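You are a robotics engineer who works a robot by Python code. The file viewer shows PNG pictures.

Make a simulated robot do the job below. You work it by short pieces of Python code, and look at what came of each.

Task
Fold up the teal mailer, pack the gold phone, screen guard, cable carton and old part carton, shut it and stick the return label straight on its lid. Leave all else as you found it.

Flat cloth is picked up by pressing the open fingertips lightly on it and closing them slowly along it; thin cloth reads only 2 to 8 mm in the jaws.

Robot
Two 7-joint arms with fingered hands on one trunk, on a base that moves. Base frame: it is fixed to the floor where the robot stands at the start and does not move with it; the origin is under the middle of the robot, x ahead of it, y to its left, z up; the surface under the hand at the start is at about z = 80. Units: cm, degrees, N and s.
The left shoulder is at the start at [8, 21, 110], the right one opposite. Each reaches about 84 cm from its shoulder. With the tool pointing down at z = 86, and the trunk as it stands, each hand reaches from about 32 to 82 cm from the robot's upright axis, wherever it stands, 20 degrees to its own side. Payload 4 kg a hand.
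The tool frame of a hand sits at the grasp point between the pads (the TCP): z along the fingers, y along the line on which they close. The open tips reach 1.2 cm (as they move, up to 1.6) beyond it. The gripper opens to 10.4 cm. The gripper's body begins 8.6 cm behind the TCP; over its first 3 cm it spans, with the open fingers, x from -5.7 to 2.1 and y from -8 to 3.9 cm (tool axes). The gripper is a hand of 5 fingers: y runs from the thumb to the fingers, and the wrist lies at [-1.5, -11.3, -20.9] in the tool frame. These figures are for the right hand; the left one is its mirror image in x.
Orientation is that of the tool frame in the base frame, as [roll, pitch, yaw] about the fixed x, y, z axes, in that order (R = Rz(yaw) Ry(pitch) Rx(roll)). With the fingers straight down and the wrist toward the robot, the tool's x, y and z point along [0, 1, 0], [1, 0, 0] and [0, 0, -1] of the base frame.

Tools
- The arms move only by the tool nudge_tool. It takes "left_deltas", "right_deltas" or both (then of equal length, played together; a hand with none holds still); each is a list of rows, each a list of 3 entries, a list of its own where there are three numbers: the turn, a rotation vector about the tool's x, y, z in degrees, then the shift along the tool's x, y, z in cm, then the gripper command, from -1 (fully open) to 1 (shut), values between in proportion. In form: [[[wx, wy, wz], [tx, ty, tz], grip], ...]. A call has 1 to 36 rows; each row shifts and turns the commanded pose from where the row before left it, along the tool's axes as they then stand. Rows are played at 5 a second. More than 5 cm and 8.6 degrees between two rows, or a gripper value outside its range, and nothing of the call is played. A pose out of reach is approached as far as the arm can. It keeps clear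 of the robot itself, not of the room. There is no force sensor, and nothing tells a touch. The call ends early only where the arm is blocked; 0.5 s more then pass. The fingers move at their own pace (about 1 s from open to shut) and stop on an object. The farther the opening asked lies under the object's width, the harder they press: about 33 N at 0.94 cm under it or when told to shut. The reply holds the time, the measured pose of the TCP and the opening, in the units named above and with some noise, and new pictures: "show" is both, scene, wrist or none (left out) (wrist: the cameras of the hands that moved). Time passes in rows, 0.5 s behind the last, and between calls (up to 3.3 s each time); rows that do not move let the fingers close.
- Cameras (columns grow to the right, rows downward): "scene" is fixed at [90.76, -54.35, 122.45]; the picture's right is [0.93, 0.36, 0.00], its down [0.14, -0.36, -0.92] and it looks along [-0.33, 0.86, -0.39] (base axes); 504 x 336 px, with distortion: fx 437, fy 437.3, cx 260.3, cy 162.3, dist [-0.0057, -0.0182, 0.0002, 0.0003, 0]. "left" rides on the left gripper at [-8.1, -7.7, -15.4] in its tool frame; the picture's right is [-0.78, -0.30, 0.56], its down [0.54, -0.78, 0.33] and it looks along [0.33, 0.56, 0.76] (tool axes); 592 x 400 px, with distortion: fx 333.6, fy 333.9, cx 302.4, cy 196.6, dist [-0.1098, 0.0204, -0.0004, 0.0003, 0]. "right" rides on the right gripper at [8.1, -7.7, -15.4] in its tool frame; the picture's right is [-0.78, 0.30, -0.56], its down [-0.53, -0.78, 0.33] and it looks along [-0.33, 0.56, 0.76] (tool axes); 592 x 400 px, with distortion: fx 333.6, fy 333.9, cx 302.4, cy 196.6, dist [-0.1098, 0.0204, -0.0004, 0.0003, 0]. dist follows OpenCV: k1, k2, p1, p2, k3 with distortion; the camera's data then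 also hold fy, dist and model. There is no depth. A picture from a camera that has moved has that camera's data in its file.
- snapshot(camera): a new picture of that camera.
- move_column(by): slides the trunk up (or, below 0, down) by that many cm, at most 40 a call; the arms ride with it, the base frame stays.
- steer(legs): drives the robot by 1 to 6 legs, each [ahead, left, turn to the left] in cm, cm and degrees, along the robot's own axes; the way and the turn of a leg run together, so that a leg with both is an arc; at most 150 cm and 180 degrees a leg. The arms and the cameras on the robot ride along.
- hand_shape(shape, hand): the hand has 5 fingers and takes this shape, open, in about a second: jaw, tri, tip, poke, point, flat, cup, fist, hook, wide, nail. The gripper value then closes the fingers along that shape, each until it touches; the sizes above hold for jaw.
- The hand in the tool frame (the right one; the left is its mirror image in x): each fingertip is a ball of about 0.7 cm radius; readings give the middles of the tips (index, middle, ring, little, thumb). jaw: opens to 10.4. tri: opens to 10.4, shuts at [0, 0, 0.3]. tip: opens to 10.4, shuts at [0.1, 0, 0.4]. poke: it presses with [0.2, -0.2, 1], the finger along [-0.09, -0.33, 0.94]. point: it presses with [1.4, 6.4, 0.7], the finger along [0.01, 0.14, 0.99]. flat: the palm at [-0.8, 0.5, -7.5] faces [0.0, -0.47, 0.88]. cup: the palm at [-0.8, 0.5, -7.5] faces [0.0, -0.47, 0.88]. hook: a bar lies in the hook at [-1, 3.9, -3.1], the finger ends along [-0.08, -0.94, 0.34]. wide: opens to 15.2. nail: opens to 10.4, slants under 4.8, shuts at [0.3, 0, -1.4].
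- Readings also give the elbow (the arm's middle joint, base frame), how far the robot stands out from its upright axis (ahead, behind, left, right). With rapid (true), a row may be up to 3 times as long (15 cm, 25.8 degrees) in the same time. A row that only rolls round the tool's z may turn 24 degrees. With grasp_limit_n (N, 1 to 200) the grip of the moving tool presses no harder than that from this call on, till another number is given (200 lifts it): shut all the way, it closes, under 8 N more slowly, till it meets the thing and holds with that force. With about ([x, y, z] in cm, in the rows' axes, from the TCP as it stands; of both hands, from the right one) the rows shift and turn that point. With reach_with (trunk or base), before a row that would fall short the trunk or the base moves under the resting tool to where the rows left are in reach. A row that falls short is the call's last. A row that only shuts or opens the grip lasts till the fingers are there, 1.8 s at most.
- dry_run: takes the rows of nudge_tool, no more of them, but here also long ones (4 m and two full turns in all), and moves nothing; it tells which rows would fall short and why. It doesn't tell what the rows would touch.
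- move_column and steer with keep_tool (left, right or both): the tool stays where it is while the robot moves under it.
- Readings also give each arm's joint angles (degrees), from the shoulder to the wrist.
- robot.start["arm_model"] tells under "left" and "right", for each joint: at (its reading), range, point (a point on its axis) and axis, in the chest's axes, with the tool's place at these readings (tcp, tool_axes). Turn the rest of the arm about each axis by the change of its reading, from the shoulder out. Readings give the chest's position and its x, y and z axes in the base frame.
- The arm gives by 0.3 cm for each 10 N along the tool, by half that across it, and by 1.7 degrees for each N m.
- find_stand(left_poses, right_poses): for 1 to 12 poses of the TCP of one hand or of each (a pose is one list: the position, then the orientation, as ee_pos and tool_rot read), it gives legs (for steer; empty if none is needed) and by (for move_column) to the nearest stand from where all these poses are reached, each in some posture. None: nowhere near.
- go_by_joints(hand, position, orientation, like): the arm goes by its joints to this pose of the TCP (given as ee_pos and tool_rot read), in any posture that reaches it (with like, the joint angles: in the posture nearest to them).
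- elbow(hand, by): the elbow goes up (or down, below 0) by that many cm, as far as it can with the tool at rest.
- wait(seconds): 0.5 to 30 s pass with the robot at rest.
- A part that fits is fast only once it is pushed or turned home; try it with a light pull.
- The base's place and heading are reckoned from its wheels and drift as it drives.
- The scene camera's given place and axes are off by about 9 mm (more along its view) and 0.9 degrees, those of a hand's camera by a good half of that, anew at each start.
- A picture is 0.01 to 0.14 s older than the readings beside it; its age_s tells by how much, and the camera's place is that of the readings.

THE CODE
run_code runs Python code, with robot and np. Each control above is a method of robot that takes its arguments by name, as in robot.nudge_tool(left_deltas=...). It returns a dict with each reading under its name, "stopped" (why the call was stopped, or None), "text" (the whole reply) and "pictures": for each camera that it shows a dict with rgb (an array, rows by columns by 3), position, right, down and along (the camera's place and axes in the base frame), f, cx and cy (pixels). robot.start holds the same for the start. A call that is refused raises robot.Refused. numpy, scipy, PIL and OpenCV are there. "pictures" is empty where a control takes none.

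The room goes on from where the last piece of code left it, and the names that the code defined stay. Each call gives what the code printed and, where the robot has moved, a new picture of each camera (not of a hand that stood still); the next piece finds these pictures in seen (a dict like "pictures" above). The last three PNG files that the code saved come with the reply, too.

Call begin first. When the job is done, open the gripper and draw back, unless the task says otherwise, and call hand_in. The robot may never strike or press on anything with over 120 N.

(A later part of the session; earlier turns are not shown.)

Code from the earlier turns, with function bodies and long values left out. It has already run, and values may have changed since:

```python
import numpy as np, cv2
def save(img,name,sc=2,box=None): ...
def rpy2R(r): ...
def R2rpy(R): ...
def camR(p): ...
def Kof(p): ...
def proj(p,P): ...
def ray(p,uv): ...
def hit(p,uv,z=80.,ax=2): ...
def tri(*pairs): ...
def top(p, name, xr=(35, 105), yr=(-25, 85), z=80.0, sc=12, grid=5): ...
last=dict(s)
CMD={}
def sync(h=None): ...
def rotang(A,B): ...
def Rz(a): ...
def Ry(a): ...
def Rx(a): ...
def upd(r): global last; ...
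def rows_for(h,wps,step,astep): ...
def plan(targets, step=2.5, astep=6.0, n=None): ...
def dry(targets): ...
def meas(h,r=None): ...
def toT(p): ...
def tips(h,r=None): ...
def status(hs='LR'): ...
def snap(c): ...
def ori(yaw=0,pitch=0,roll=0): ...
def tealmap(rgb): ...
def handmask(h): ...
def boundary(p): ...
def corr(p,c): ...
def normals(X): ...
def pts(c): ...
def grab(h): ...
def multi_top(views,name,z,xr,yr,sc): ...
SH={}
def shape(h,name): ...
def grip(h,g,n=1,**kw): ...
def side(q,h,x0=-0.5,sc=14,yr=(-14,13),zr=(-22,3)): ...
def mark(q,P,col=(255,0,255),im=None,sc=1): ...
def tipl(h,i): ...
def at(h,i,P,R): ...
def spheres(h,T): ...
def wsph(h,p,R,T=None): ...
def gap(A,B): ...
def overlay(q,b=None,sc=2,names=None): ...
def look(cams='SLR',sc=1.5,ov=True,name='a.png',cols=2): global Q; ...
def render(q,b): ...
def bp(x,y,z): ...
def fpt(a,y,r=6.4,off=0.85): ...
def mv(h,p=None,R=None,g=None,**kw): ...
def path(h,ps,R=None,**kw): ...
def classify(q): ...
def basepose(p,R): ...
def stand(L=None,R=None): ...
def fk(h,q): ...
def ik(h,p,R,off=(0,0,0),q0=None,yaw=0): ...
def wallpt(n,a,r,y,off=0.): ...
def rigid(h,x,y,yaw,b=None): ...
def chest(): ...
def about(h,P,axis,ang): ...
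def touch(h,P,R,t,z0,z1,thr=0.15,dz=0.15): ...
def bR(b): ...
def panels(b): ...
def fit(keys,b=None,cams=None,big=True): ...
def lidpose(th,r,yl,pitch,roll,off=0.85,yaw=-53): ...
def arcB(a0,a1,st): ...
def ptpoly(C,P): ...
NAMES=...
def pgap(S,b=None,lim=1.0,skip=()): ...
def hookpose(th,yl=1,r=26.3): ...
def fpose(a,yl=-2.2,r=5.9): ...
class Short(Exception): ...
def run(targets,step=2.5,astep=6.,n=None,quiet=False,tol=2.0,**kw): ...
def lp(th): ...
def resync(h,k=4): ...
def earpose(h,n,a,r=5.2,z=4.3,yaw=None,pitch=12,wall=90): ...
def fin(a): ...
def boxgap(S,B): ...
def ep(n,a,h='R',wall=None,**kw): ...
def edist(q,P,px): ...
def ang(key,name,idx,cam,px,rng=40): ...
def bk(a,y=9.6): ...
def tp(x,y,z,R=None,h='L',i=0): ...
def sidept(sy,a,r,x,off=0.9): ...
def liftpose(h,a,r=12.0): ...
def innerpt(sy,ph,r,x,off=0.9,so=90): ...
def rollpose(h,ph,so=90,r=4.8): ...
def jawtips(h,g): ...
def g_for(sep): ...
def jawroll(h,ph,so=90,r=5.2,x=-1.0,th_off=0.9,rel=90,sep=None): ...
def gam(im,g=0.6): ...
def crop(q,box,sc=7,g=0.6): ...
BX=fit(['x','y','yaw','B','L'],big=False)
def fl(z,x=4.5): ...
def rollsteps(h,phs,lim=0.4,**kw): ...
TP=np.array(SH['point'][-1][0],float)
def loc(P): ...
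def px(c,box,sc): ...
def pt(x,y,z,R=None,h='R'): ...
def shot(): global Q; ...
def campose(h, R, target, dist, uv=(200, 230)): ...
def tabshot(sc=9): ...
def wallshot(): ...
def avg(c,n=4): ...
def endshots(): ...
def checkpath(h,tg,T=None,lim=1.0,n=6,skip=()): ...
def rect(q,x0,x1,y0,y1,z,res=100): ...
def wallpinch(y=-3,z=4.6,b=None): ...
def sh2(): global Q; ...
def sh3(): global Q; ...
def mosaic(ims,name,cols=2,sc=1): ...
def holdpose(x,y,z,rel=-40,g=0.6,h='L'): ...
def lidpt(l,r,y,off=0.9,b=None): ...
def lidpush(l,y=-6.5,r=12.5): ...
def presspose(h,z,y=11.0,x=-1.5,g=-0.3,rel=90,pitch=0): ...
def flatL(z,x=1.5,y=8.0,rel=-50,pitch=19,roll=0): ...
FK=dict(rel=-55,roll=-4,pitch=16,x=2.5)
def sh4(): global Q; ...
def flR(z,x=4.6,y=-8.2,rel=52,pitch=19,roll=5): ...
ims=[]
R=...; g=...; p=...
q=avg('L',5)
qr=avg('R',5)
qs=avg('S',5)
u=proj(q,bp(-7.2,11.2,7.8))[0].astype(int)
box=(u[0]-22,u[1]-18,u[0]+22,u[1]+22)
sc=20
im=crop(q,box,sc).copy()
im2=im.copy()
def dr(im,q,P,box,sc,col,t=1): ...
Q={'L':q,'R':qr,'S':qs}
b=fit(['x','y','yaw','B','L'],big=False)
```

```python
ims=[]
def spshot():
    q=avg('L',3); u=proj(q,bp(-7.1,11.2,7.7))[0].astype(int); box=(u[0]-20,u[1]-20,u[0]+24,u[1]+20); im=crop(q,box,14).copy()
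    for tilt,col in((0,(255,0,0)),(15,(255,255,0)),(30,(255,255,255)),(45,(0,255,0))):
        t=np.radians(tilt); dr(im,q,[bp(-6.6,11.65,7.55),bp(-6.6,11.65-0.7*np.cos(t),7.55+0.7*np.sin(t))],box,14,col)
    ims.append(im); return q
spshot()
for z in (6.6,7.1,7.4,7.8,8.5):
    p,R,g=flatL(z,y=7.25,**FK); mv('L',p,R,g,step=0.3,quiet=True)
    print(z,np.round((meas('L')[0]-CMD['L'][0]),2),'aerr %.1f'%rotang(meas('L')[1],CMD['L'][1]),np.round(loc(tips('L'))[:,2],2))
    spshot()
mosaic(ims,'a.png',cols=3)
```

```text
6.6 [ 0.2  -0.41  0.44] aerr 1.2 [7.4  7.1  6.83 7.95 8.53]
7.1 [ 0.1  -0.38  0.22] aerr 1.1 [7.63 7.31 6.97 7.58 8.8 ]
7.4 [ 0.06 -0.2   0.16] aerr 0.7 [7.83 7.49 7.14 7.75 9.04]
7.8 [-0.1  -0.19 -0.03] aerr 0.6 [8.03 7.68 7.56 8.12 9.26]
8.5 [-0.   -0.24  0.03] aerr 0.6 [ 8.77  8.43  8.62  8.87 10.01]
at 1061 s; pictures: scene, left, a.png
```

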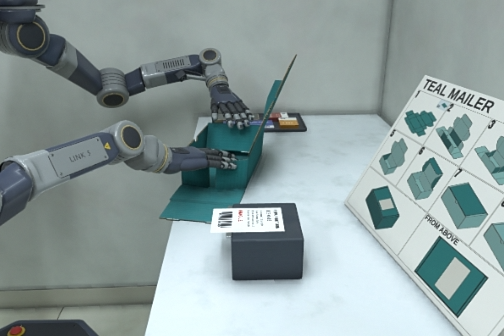

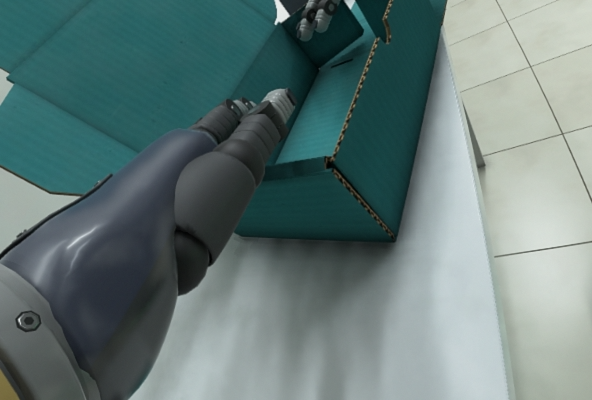

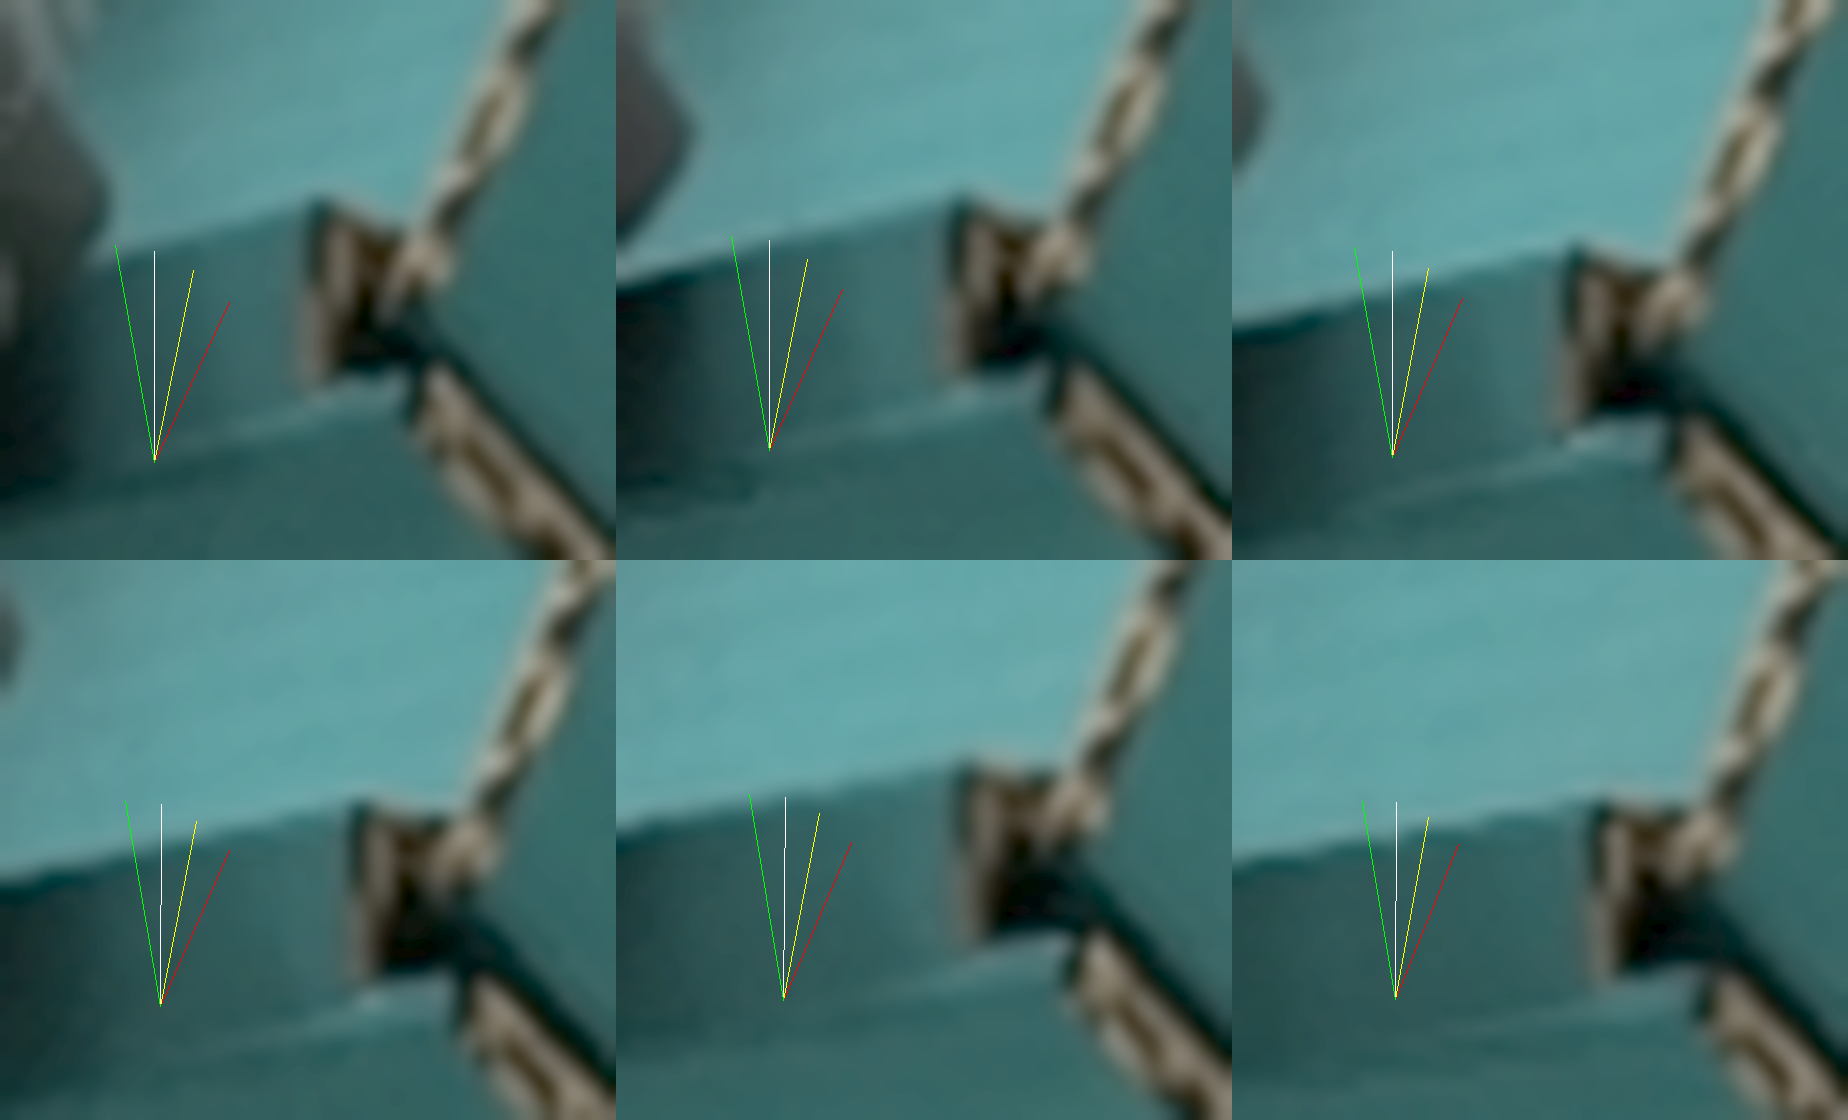

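```python
look('SLR',sc=1.6,ov=False)
b=fit(['x','y','yaw','B','L'],big=True); BX.update(b)
print(loc(tips('R'))); status()
ims=[crop(Q['S'],(150,110,280,225),7),crop(Q['L'],(260,0,410,100),6),crop(Q['R'],(180,0,400,260),3.5)]
p,R,g=flR(9.5); mv('R',p,R,g,step=0.8,quiet=True)
Q={c:grab(c) for c in 'SLR'}
ims+=[crop(Q['S'],(150,110,280,225),7),crop(Q['L'],(260,0,410,100),6),crop(Q['R'],(180,0,400,260),3.5)]
b=fit(['x','y','yaw','B','L'],big=True); BX.update(b)
mosaic(ims,'a.png',cols=3)
```

```text
fit 3941 {'x': 56.7, 'y': 13.6, 'yaw': -12.2, 'B': 81.5, 'L': -15.1}
[[  1.35  -8.15   6.52]
 [  3.75  -8.67   6.16]
 [  4.89 -10.58   5.95]
 [  5.35 -14.12   6.24]
 [ -3.58 -10.03   7.44]]
L pos [56.12 28.18 83.9 ] err [-0.   -0.24  0.03] aerr 0.6 open 9.6 j [51, 58, -49, 58, 93, -89, -73] elb [22. 41. 95.]
R pos [50.51 -0.49 80.97] err [-0.11 -0.01 -0.07] aerr 0.6 open 0.01 j [45, 60, -100, 103, 31, -35, 38] elb [ 24. -41.  97.]
fit 6207 {'x': 56.7, 'y': 13.4, 'yaw': -12.5, 'B': 78.8, 'L': -11.0}
at 1063 s; pictures: scene, right, a.png
```

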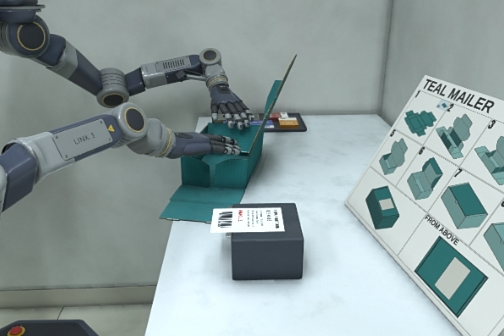

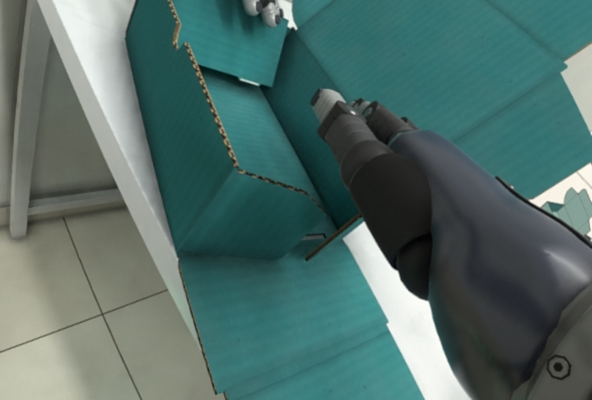

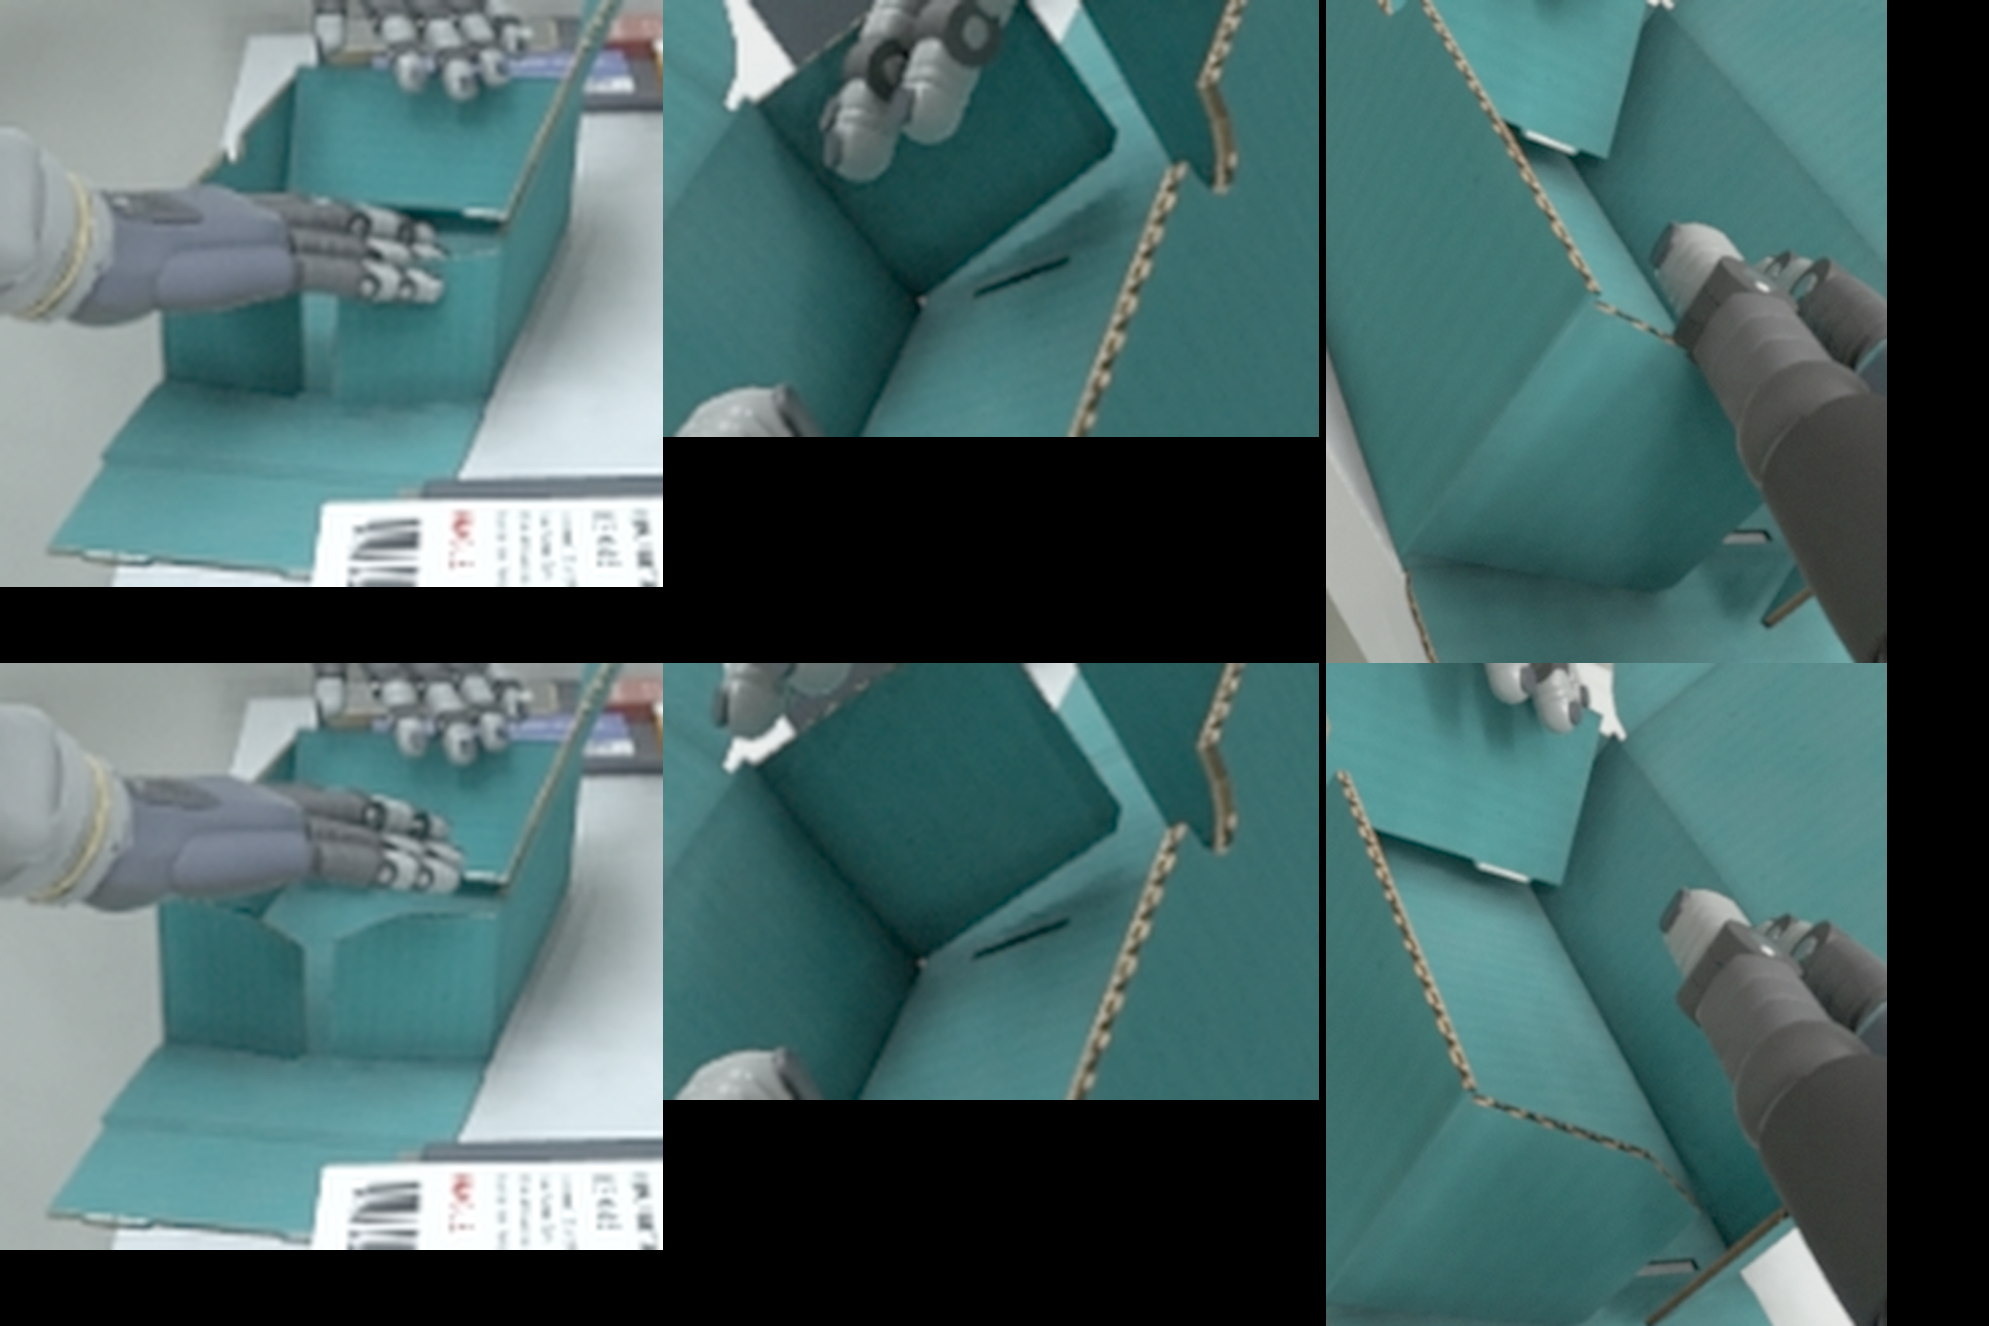

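```python
BX.update(B=81,L=-15)
pL=CMD['L'][0]+Rz(BX['yaw'])@np.array([-3,0,10.]); pR=CMD['R'][0]+Rz(BX['yaw'])@np.array([-1,-5,10.])
checkpath('L',[(pL,None)]); checkpath('R',[(pR,None)])
run({'L':[(pL,None,None)],'R':[(pR,None,None)]})
print(last['robot x, y, heading'],last['trunk travel left (down, up)'],last['stands out'])
print(SH.keys(), TP)
look('SLR',sc=1.6,ov=True)
```

```text
{} minz 89.6 disp 39.7 tray 9.7 other 13.3 (0.0, [55, 64, -46, 67, 98, -97, -61], [23.0, 43.0, 97.0], [50.0, 46.0, 111.0])
{} minz 90.0 disp 12.9 tray 36.3 other 14.3 (0.0, [51, 81, -86, 113, 63, -44, 29], [25.0, -46.0, 106.0], [38.0, -19.0, 110.0])
L pos [53.03 28.77 94.02] err [-0.16 -0.3   0.15] aerr 0.6 open 9.6 j [56, 64, -47, 70, 98, -96, -60] elb [21. 44. 98.]
R pos [49.12 -4.98 94.23] err [-0.22  0.11 -0.16] aerr 0.5 open 0.01 j [53, 84, -90, 115, 60, -39, 34] elb [ 23. -46. 109.]
[-0.96, -0.35, 23.9] [-49.5, 34.5] [62.6, 26.9, 50.7, 52.4]
dict_keys(['jaw', 'nail', 'poke', 'point', 'flat', 'hook', 'wide', 'tip', 'fist']) [[ 1.44  6.47 -0.07]
 [-1.01 -0.61 -5.5 ]
 [-2.51 -1.1  -5.72]
 [-3.81 -1.1  -6.04]
 [ 1.85  3.2  -2.73]]
at 1065 s; pictures: scene, right, left, a.png
```

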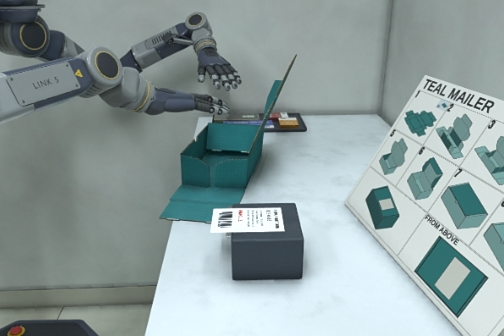

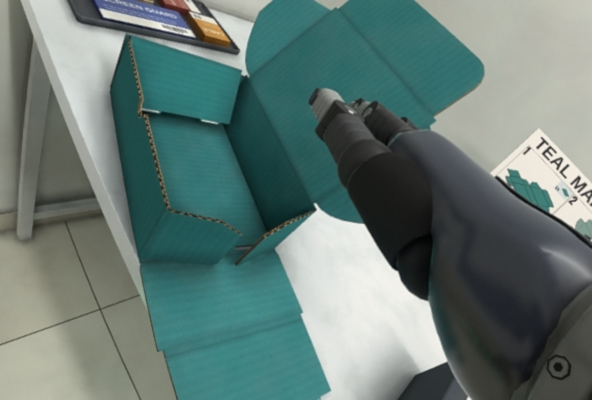

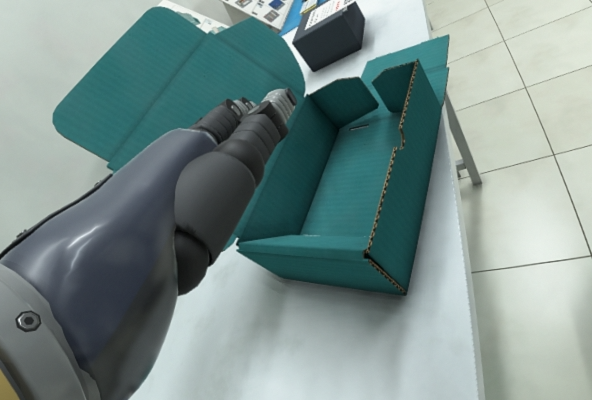

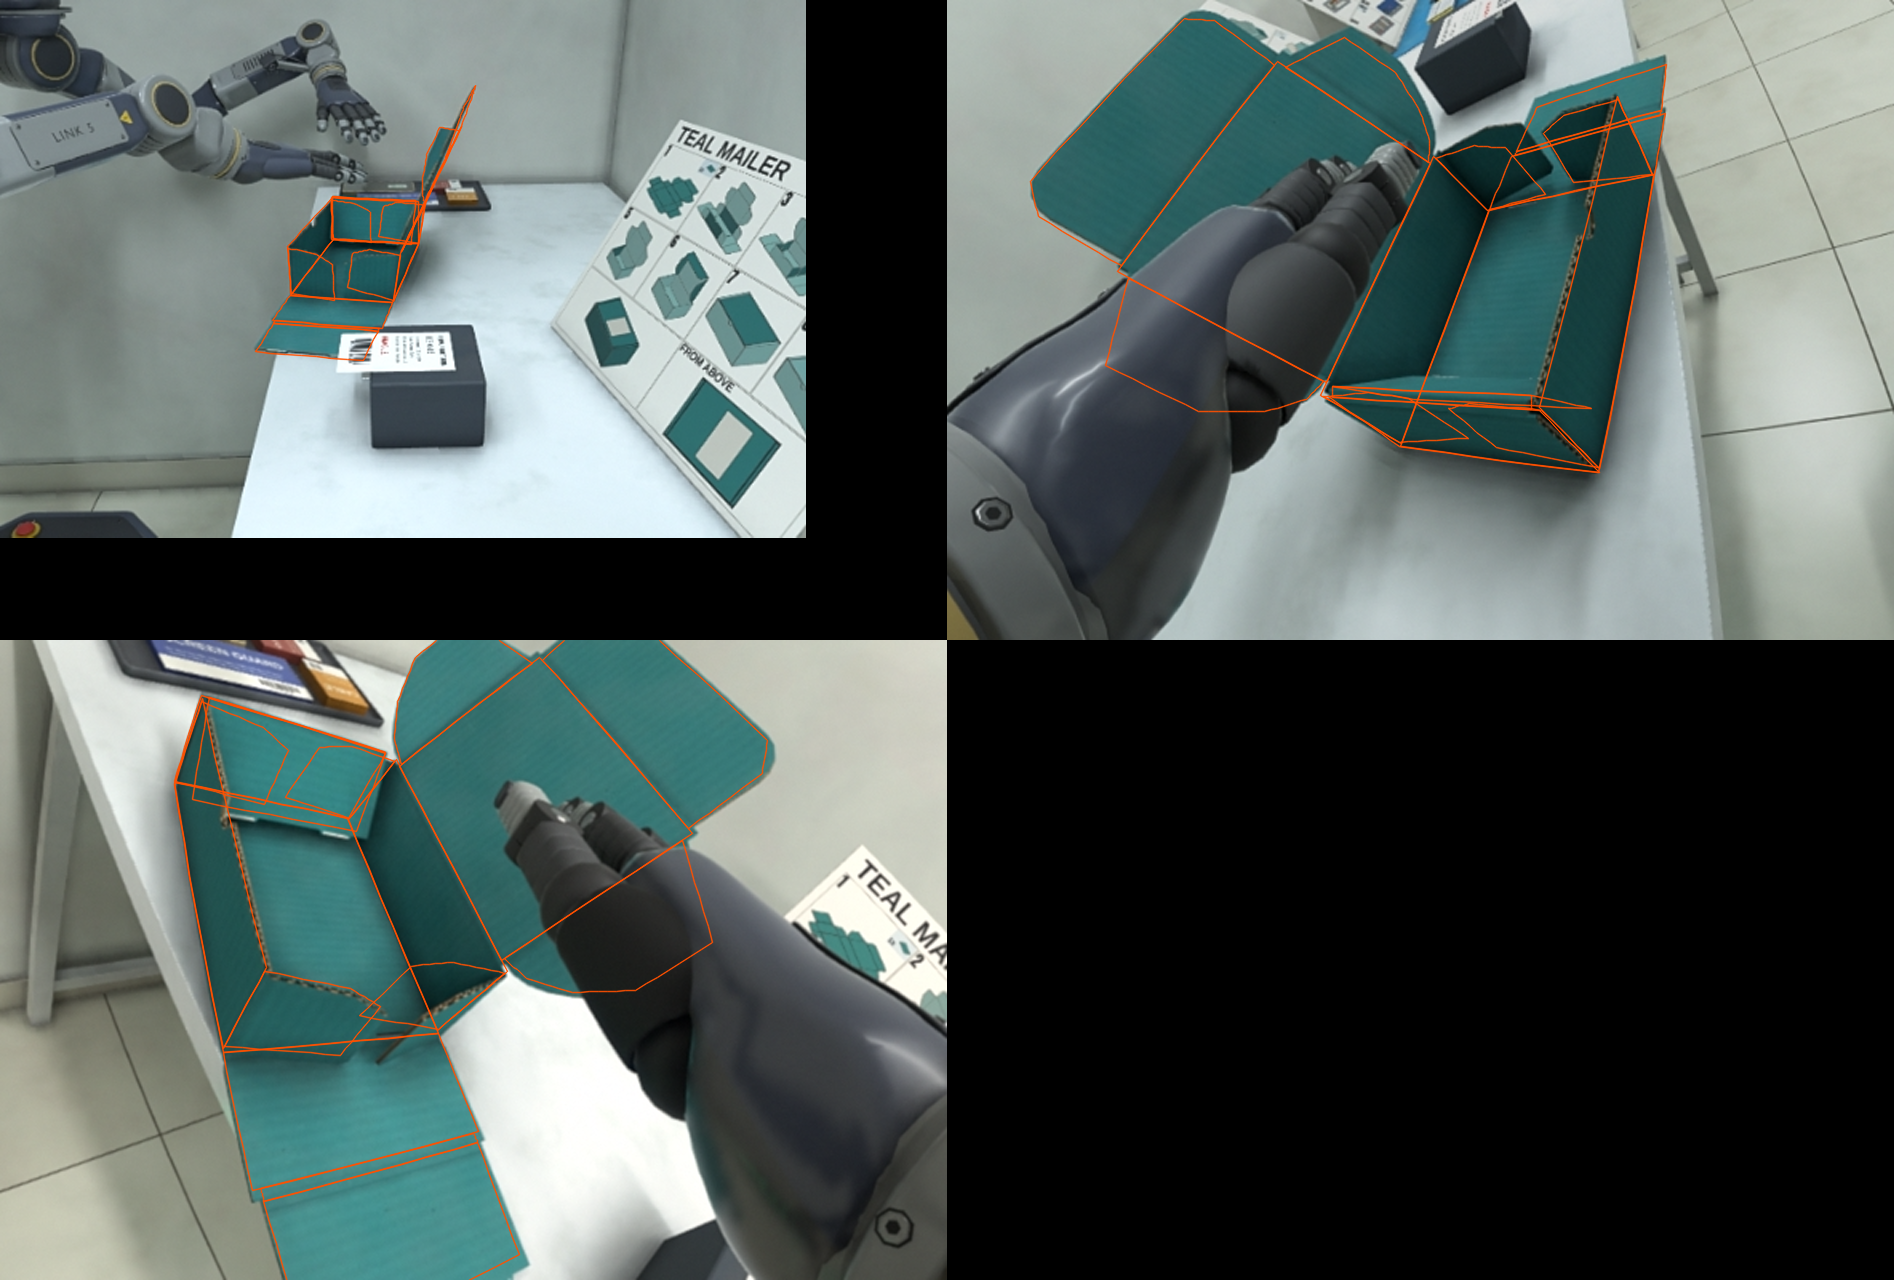

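```python
Q={c:avg(c,3) for c in 'SLR'}
b=fit(['x','y','yaw','B','L','DL','DR','T'],big=True); BX.update(b)
BX.update(BR=68,FR=78,IL=92,PL=55,SL=88)
def ovc(q,box,sc,names=None,b=None,g=0.7):
    im=crop(q,box,sc,g).copy()
    for n,P in panels(b or BX).items():
        if names and n not in names: continue
        dr(im,q,np.vstack([P,P[:1]]),box,sc,(255,80,0))
    return im
mosaic([ovc(Q['L'],(295,50,425,140),7.5,['BR','FR']),ovc(Q['R'],(130,185,330,285),5,['BR','FR']),ovc(Q['R'],(105,25,265,140),6,['IL','PL','SL']),ovc(Q['S'],(170,110,275,200),8,['BR','FR','IL'])],'a.png')
```

```text
fit 3916 {'x': 56.8, 'y': 13.3, 'yaw': -12.7, 'B': 83.2, 'L': -14.9, 'DL': 22.9, 'DR': 4.6, 'T': -1.8}
at 1065 s; pictures: a.png
```

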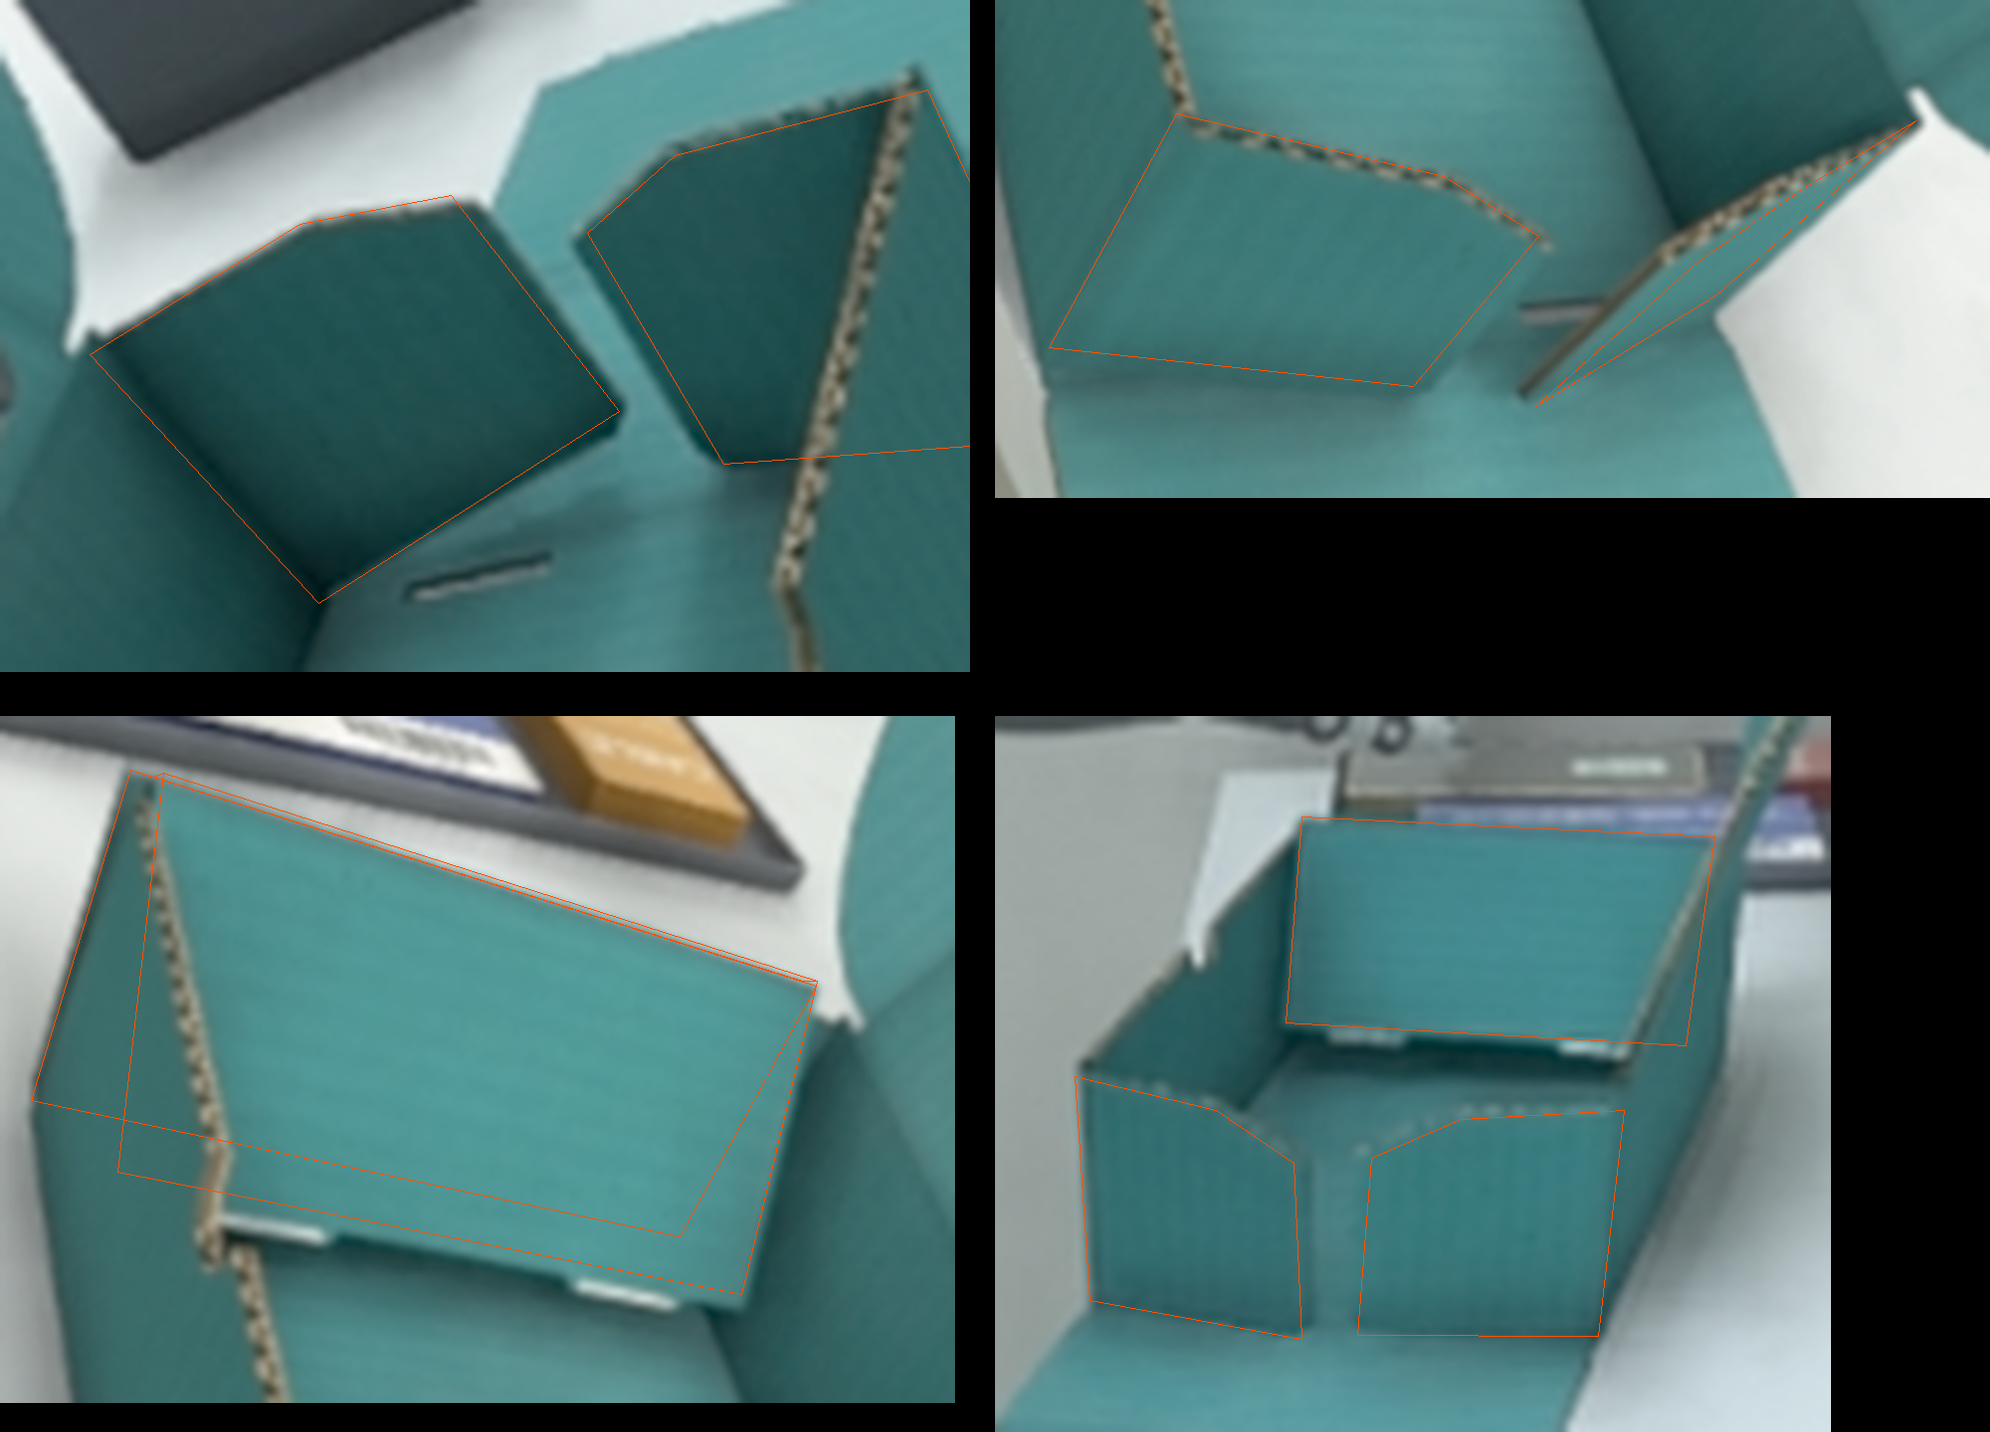

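```python
shape('L','jaw'); shape('R','point')
r=upd(robot.steer(legs=[[-9,0,0]],keep_tool='both')); print(r['stopped'],r['robot x, y, heading'])
resync('L',2); resync('R',2)
grip('L',0.6,n=3)
status()
Q={c:avg(c,2) for c in 'SLR'}
b=fit(['x','y','yaw','B','L'],big=True,cams='LR'); print(b['x'],b['y'],b['yaw'])
b2=fit(['x','y','yaw','B','L'],big=True,cams='S'); 
BX.update(b)
checkpath('L',[holdpose(-1.6,2.0,14,rel=-62),holdpose(-1.6,2.0,1.25,rel=-62)])
print(last['right_fingertips'])
for n,a in(('FR',70),('FR',100),('FR',130),('BR',60),('BR',100),('BR',130)):
    p,R=earpose('R',n,a); print(n,a,ik('R',p,R), pgap(wsph('R',p,R),{**BX,n:a}))
```

```text
None [-9.01, -4.13, 23.9]
L pos [53.03 28.78 94.01] err [0. 0. 0.] aerr 0.0 open 2.17 j [41, 75, -45, 41, 97, -93, -71] elb [ 19.  40. 103.]
R pos [49.04 -4.92 94.34] err [0. 0. 0.] aerr 0.0 open 9.61 j [44, 86, -89, 95, 76, -34, 17] elb [ 18. -43. 110.]
fit 2764 {'x': 56.7, 'y': 13.3, 'yaw': -12.7, 'B': 83.1, 'L': -14.2}
56.69126546557101 13.284959408533602 -12.72539460641531
fit 398 {'x': 56.7, 'y': 14.1, 'yaw': -12.3, 'B': 82.9, 'L': -15.6}
{} minz 92.7 disp 31.7 tray 14.5 other 9.9 (0.0, [24, 81, -53, 43, 88, -88, -60], [26.0, 34.0, 106.0], [54.0, 27.0, 115.0])
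{'base': (-0.1, 'ix5')} minz 80.2 disp 30.2 tray 18.4 other 9.9 (0.0, [23, 69, -56, 40, 85, -78, -69], [25.0, 33.0, 100.0], [54.0, 27.0, 102.0])
[[1.41, 6.29, -0.01], [-1.01, -0.71, -5.77], [-2.51, -0.96, -6.2], [-3.69, -0.99, -6.66], [1.79, 3.14, -2.71]]
FR 70 (0.0, [38, 71, -95, 97, 41, -47, 40], [21.0, -40.0, 101.0], [34.0, -14.0, 101.0]) {'FR': (0.0, 'ix5')}
FR 100 (0.0, [34, 76, -97, 89, 56, -37, 26], [23.0, -39.0, 104.0], [38.0, -13.0, 101.0]) {'FR': (-0.0, 'ix5')}
FR 130 (0.0, [30, 79, -98, 83, 73, -32, 9], [24.0, -38.0, 106.0], [40.0, -13.0, 101.0]) {'FR': (-0.0, 'ix5')}
BR 60 (0.0, [35, 74, -89, 72, 89, -39, -20], [22.0, -39.0, 103.0], [45.0, -20.0, 101.0]) {'BR': (-0.3, 'ix4')}
BR 100 (0.0, [30, 78, -97, 80, 61, -35, 23], [24.0, -38.0, 105.0], [41.0, -14.0, 101.0]) {'FR': (0.5, 'th5'), 'BR': (0.1, 'ix5')}
BR 130 (0.0, [24, 75, -93, 80, 45, -43, 42], [25.0, -35.0, 103.0], [40.0, -9.0, 101.0]) {'FR': (-0.6, 'th3'), 'BR': (0.3, 'ix5')}
at 1075 s; pictures: scene, right, left
```

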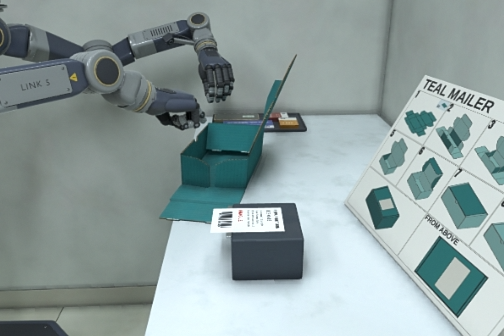

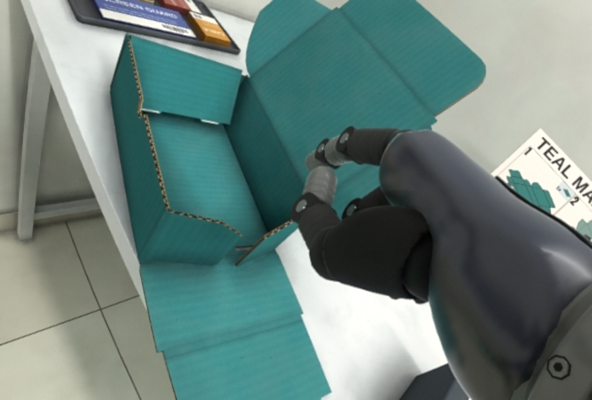

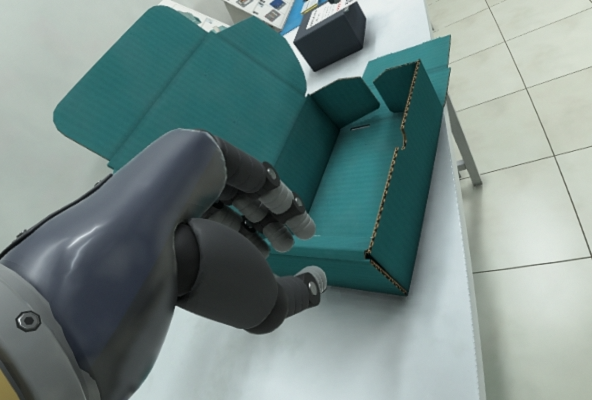

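```python
run({'L':[holdpose(-1.6,2.0,14,rel=-62),holdpose(-1.6,2.0,2.2,rel=-62)]},quiet=True)
p,R,g=holdpose(-1.6,2.0,0.8,rel=-62); mv('L',p,R,g,step=0.4)
p,R=earpose('R','FR',62); up=np.array([0,0,1.])
tg=[(p+8*up,R,None),(p,R,None)]+[(*earpose('R','FR',a),None) for a in (80,95,110,126)]
checkpath('R',tg,skip=('FR',))
```

```text
L pos [55.84 15.66 81.64] err [0.27 0.07 0.69] aerr 0.3 open 2.22 j [23, 69, -56, 40, 85, -77, -69] elb [ 23.  33. 100.]
{} minz 91.7 disp 15.9 tray 41.3 other 12.5 (0.0, [38, 85, -90, 103, 52, -52, 45], [22.0, -41.0, 108.0], [33.0, -13.0, 109.0])
{} minz 83.7 disp 13.4 tray 40.4 other 10.8 (0.0, [39, 70, -94, 99, 38, -49, 43], [20.0, -41.0, 101.0], [33.0, -13.0, 101.0])
{} minz 83.7 disp 13.4 tray 39.1 other 9.2 (0.0, [37, 73, -95, 94, 46, -43, 35], [21.0, -40.0, 102.0], [35.0, -14.0, 101.0])
{} minz 83.7 disp 13.5 tray 37.9 other 7.8 (0.0, [35, 76, -96, 90, 54, -38, 28], [22.0, -40.0, 104.0], [37.0, -14.0, 101.0])
{} minz 83.7 disp 13.5 tray 36.5 other 6.5 (0.0, [32, 78, -98, 86, 62, -34, 21], [23.0, -39.0, 105.0], [39.0, -13.0, 101.0])
{} minz 83.7 disp 13.7 tray 35.1 other 5.3 (0.0, [30, 79, -98, 83, 71, -32, 11], [24.0, -38.0, 106.0], [40.0, -13.0, 101.0])
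at 1080 s; pictures: scene, left
```

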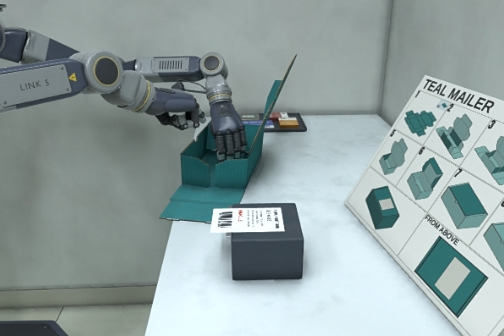

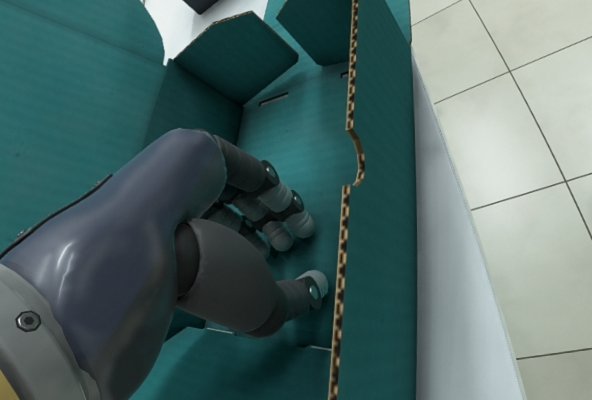

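```python
p,R,g=holdpose(-1.6,2.0,1.1,rel=-62); mv('L',p,R,g,step=0.4,quiet=True)
run({'R':tg},step=2.0,quiet=True)
back=[(*earpose('R','FR',a),None) for a in (105,85,72)]
run({'R':back},quiet=True)
p1,R1=earpose('R','BR',50,wall=83)
tg2=[(CMD['R'][0]+np.array([0,-3,1.]),None,None),(p1+np.array([0,-1.5,0.5]),R1,None)]+[(*earpose('R','BR',a,wall=83),None) for a in (60,80,100,115,126)]
BX['FR']=92
checkpath('R',tg2,skip=())
look('SLR',sc=1.6,ov=True)
```

```text
{} minz 83.8 disp 11.0 tray 40.3 other 10.4 (0.0, [41, 84, -104, 98, 48, -36, 46], [21.0, -43.0, 108.0], [34.0, -17.0, 102.0])
{} minz 84.2 disp 5.7 tray 43.1 other 12.6 (0.0, [35, 68, -77, 67, 87, -48, -31], [21.0, -39.0, 100.0], [47.0, -23.0, 102.0])
{'BR': (0.7, 'ix5')} minz 83.7 disp 5.9 tray 42.1 other 11.0 (0.0, [34, 70, -82, 70, 84, -43, -21], [22.0, -39.0, 101.0], [45.0, -20.0, 101.0])
{'BR': (-1.0, 'ix4')} minz 83.7 disp 7.3 tray 40.4 other 9.3 (0.0, [33, 76, -93, 76, 76, -35, 1], [23.0, -39.0, 104.0], [43.0, -17.0, 101.0])
{'BR': (-0.7, 'ix4')} minz 83.7 disp 9.3 tray 38.5 other 7.5 (0.0, [29, 83, -101, 79, 64, -31, 26], [25.0, -38.0, 107.0], [42.0, -14.0, 101.0])
{'BR': (-0.6, 'md2'), 'FR': (0.6, 'th5')} minz 83.7 disp 11.4 tray 37.2 other 6.1 (0.0, [26, 83, -101, 79, 55, -34, 39], [26.0, -36.0, 107.0], [41.0, -11.0, 101.0])
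{'FR': (0.2, 'th4'), 'BR': (-1.0, 'md2')} minz 83.7 disp 12.9 tray 36.4 other 5.3 (0.0, [23, 82, -100, 79, 50, -37, 45], [26.0, -35.0, 107.0], [41.0, -9.0, 101.0])
at 1084 s; pictures: scene, right, a.png
```

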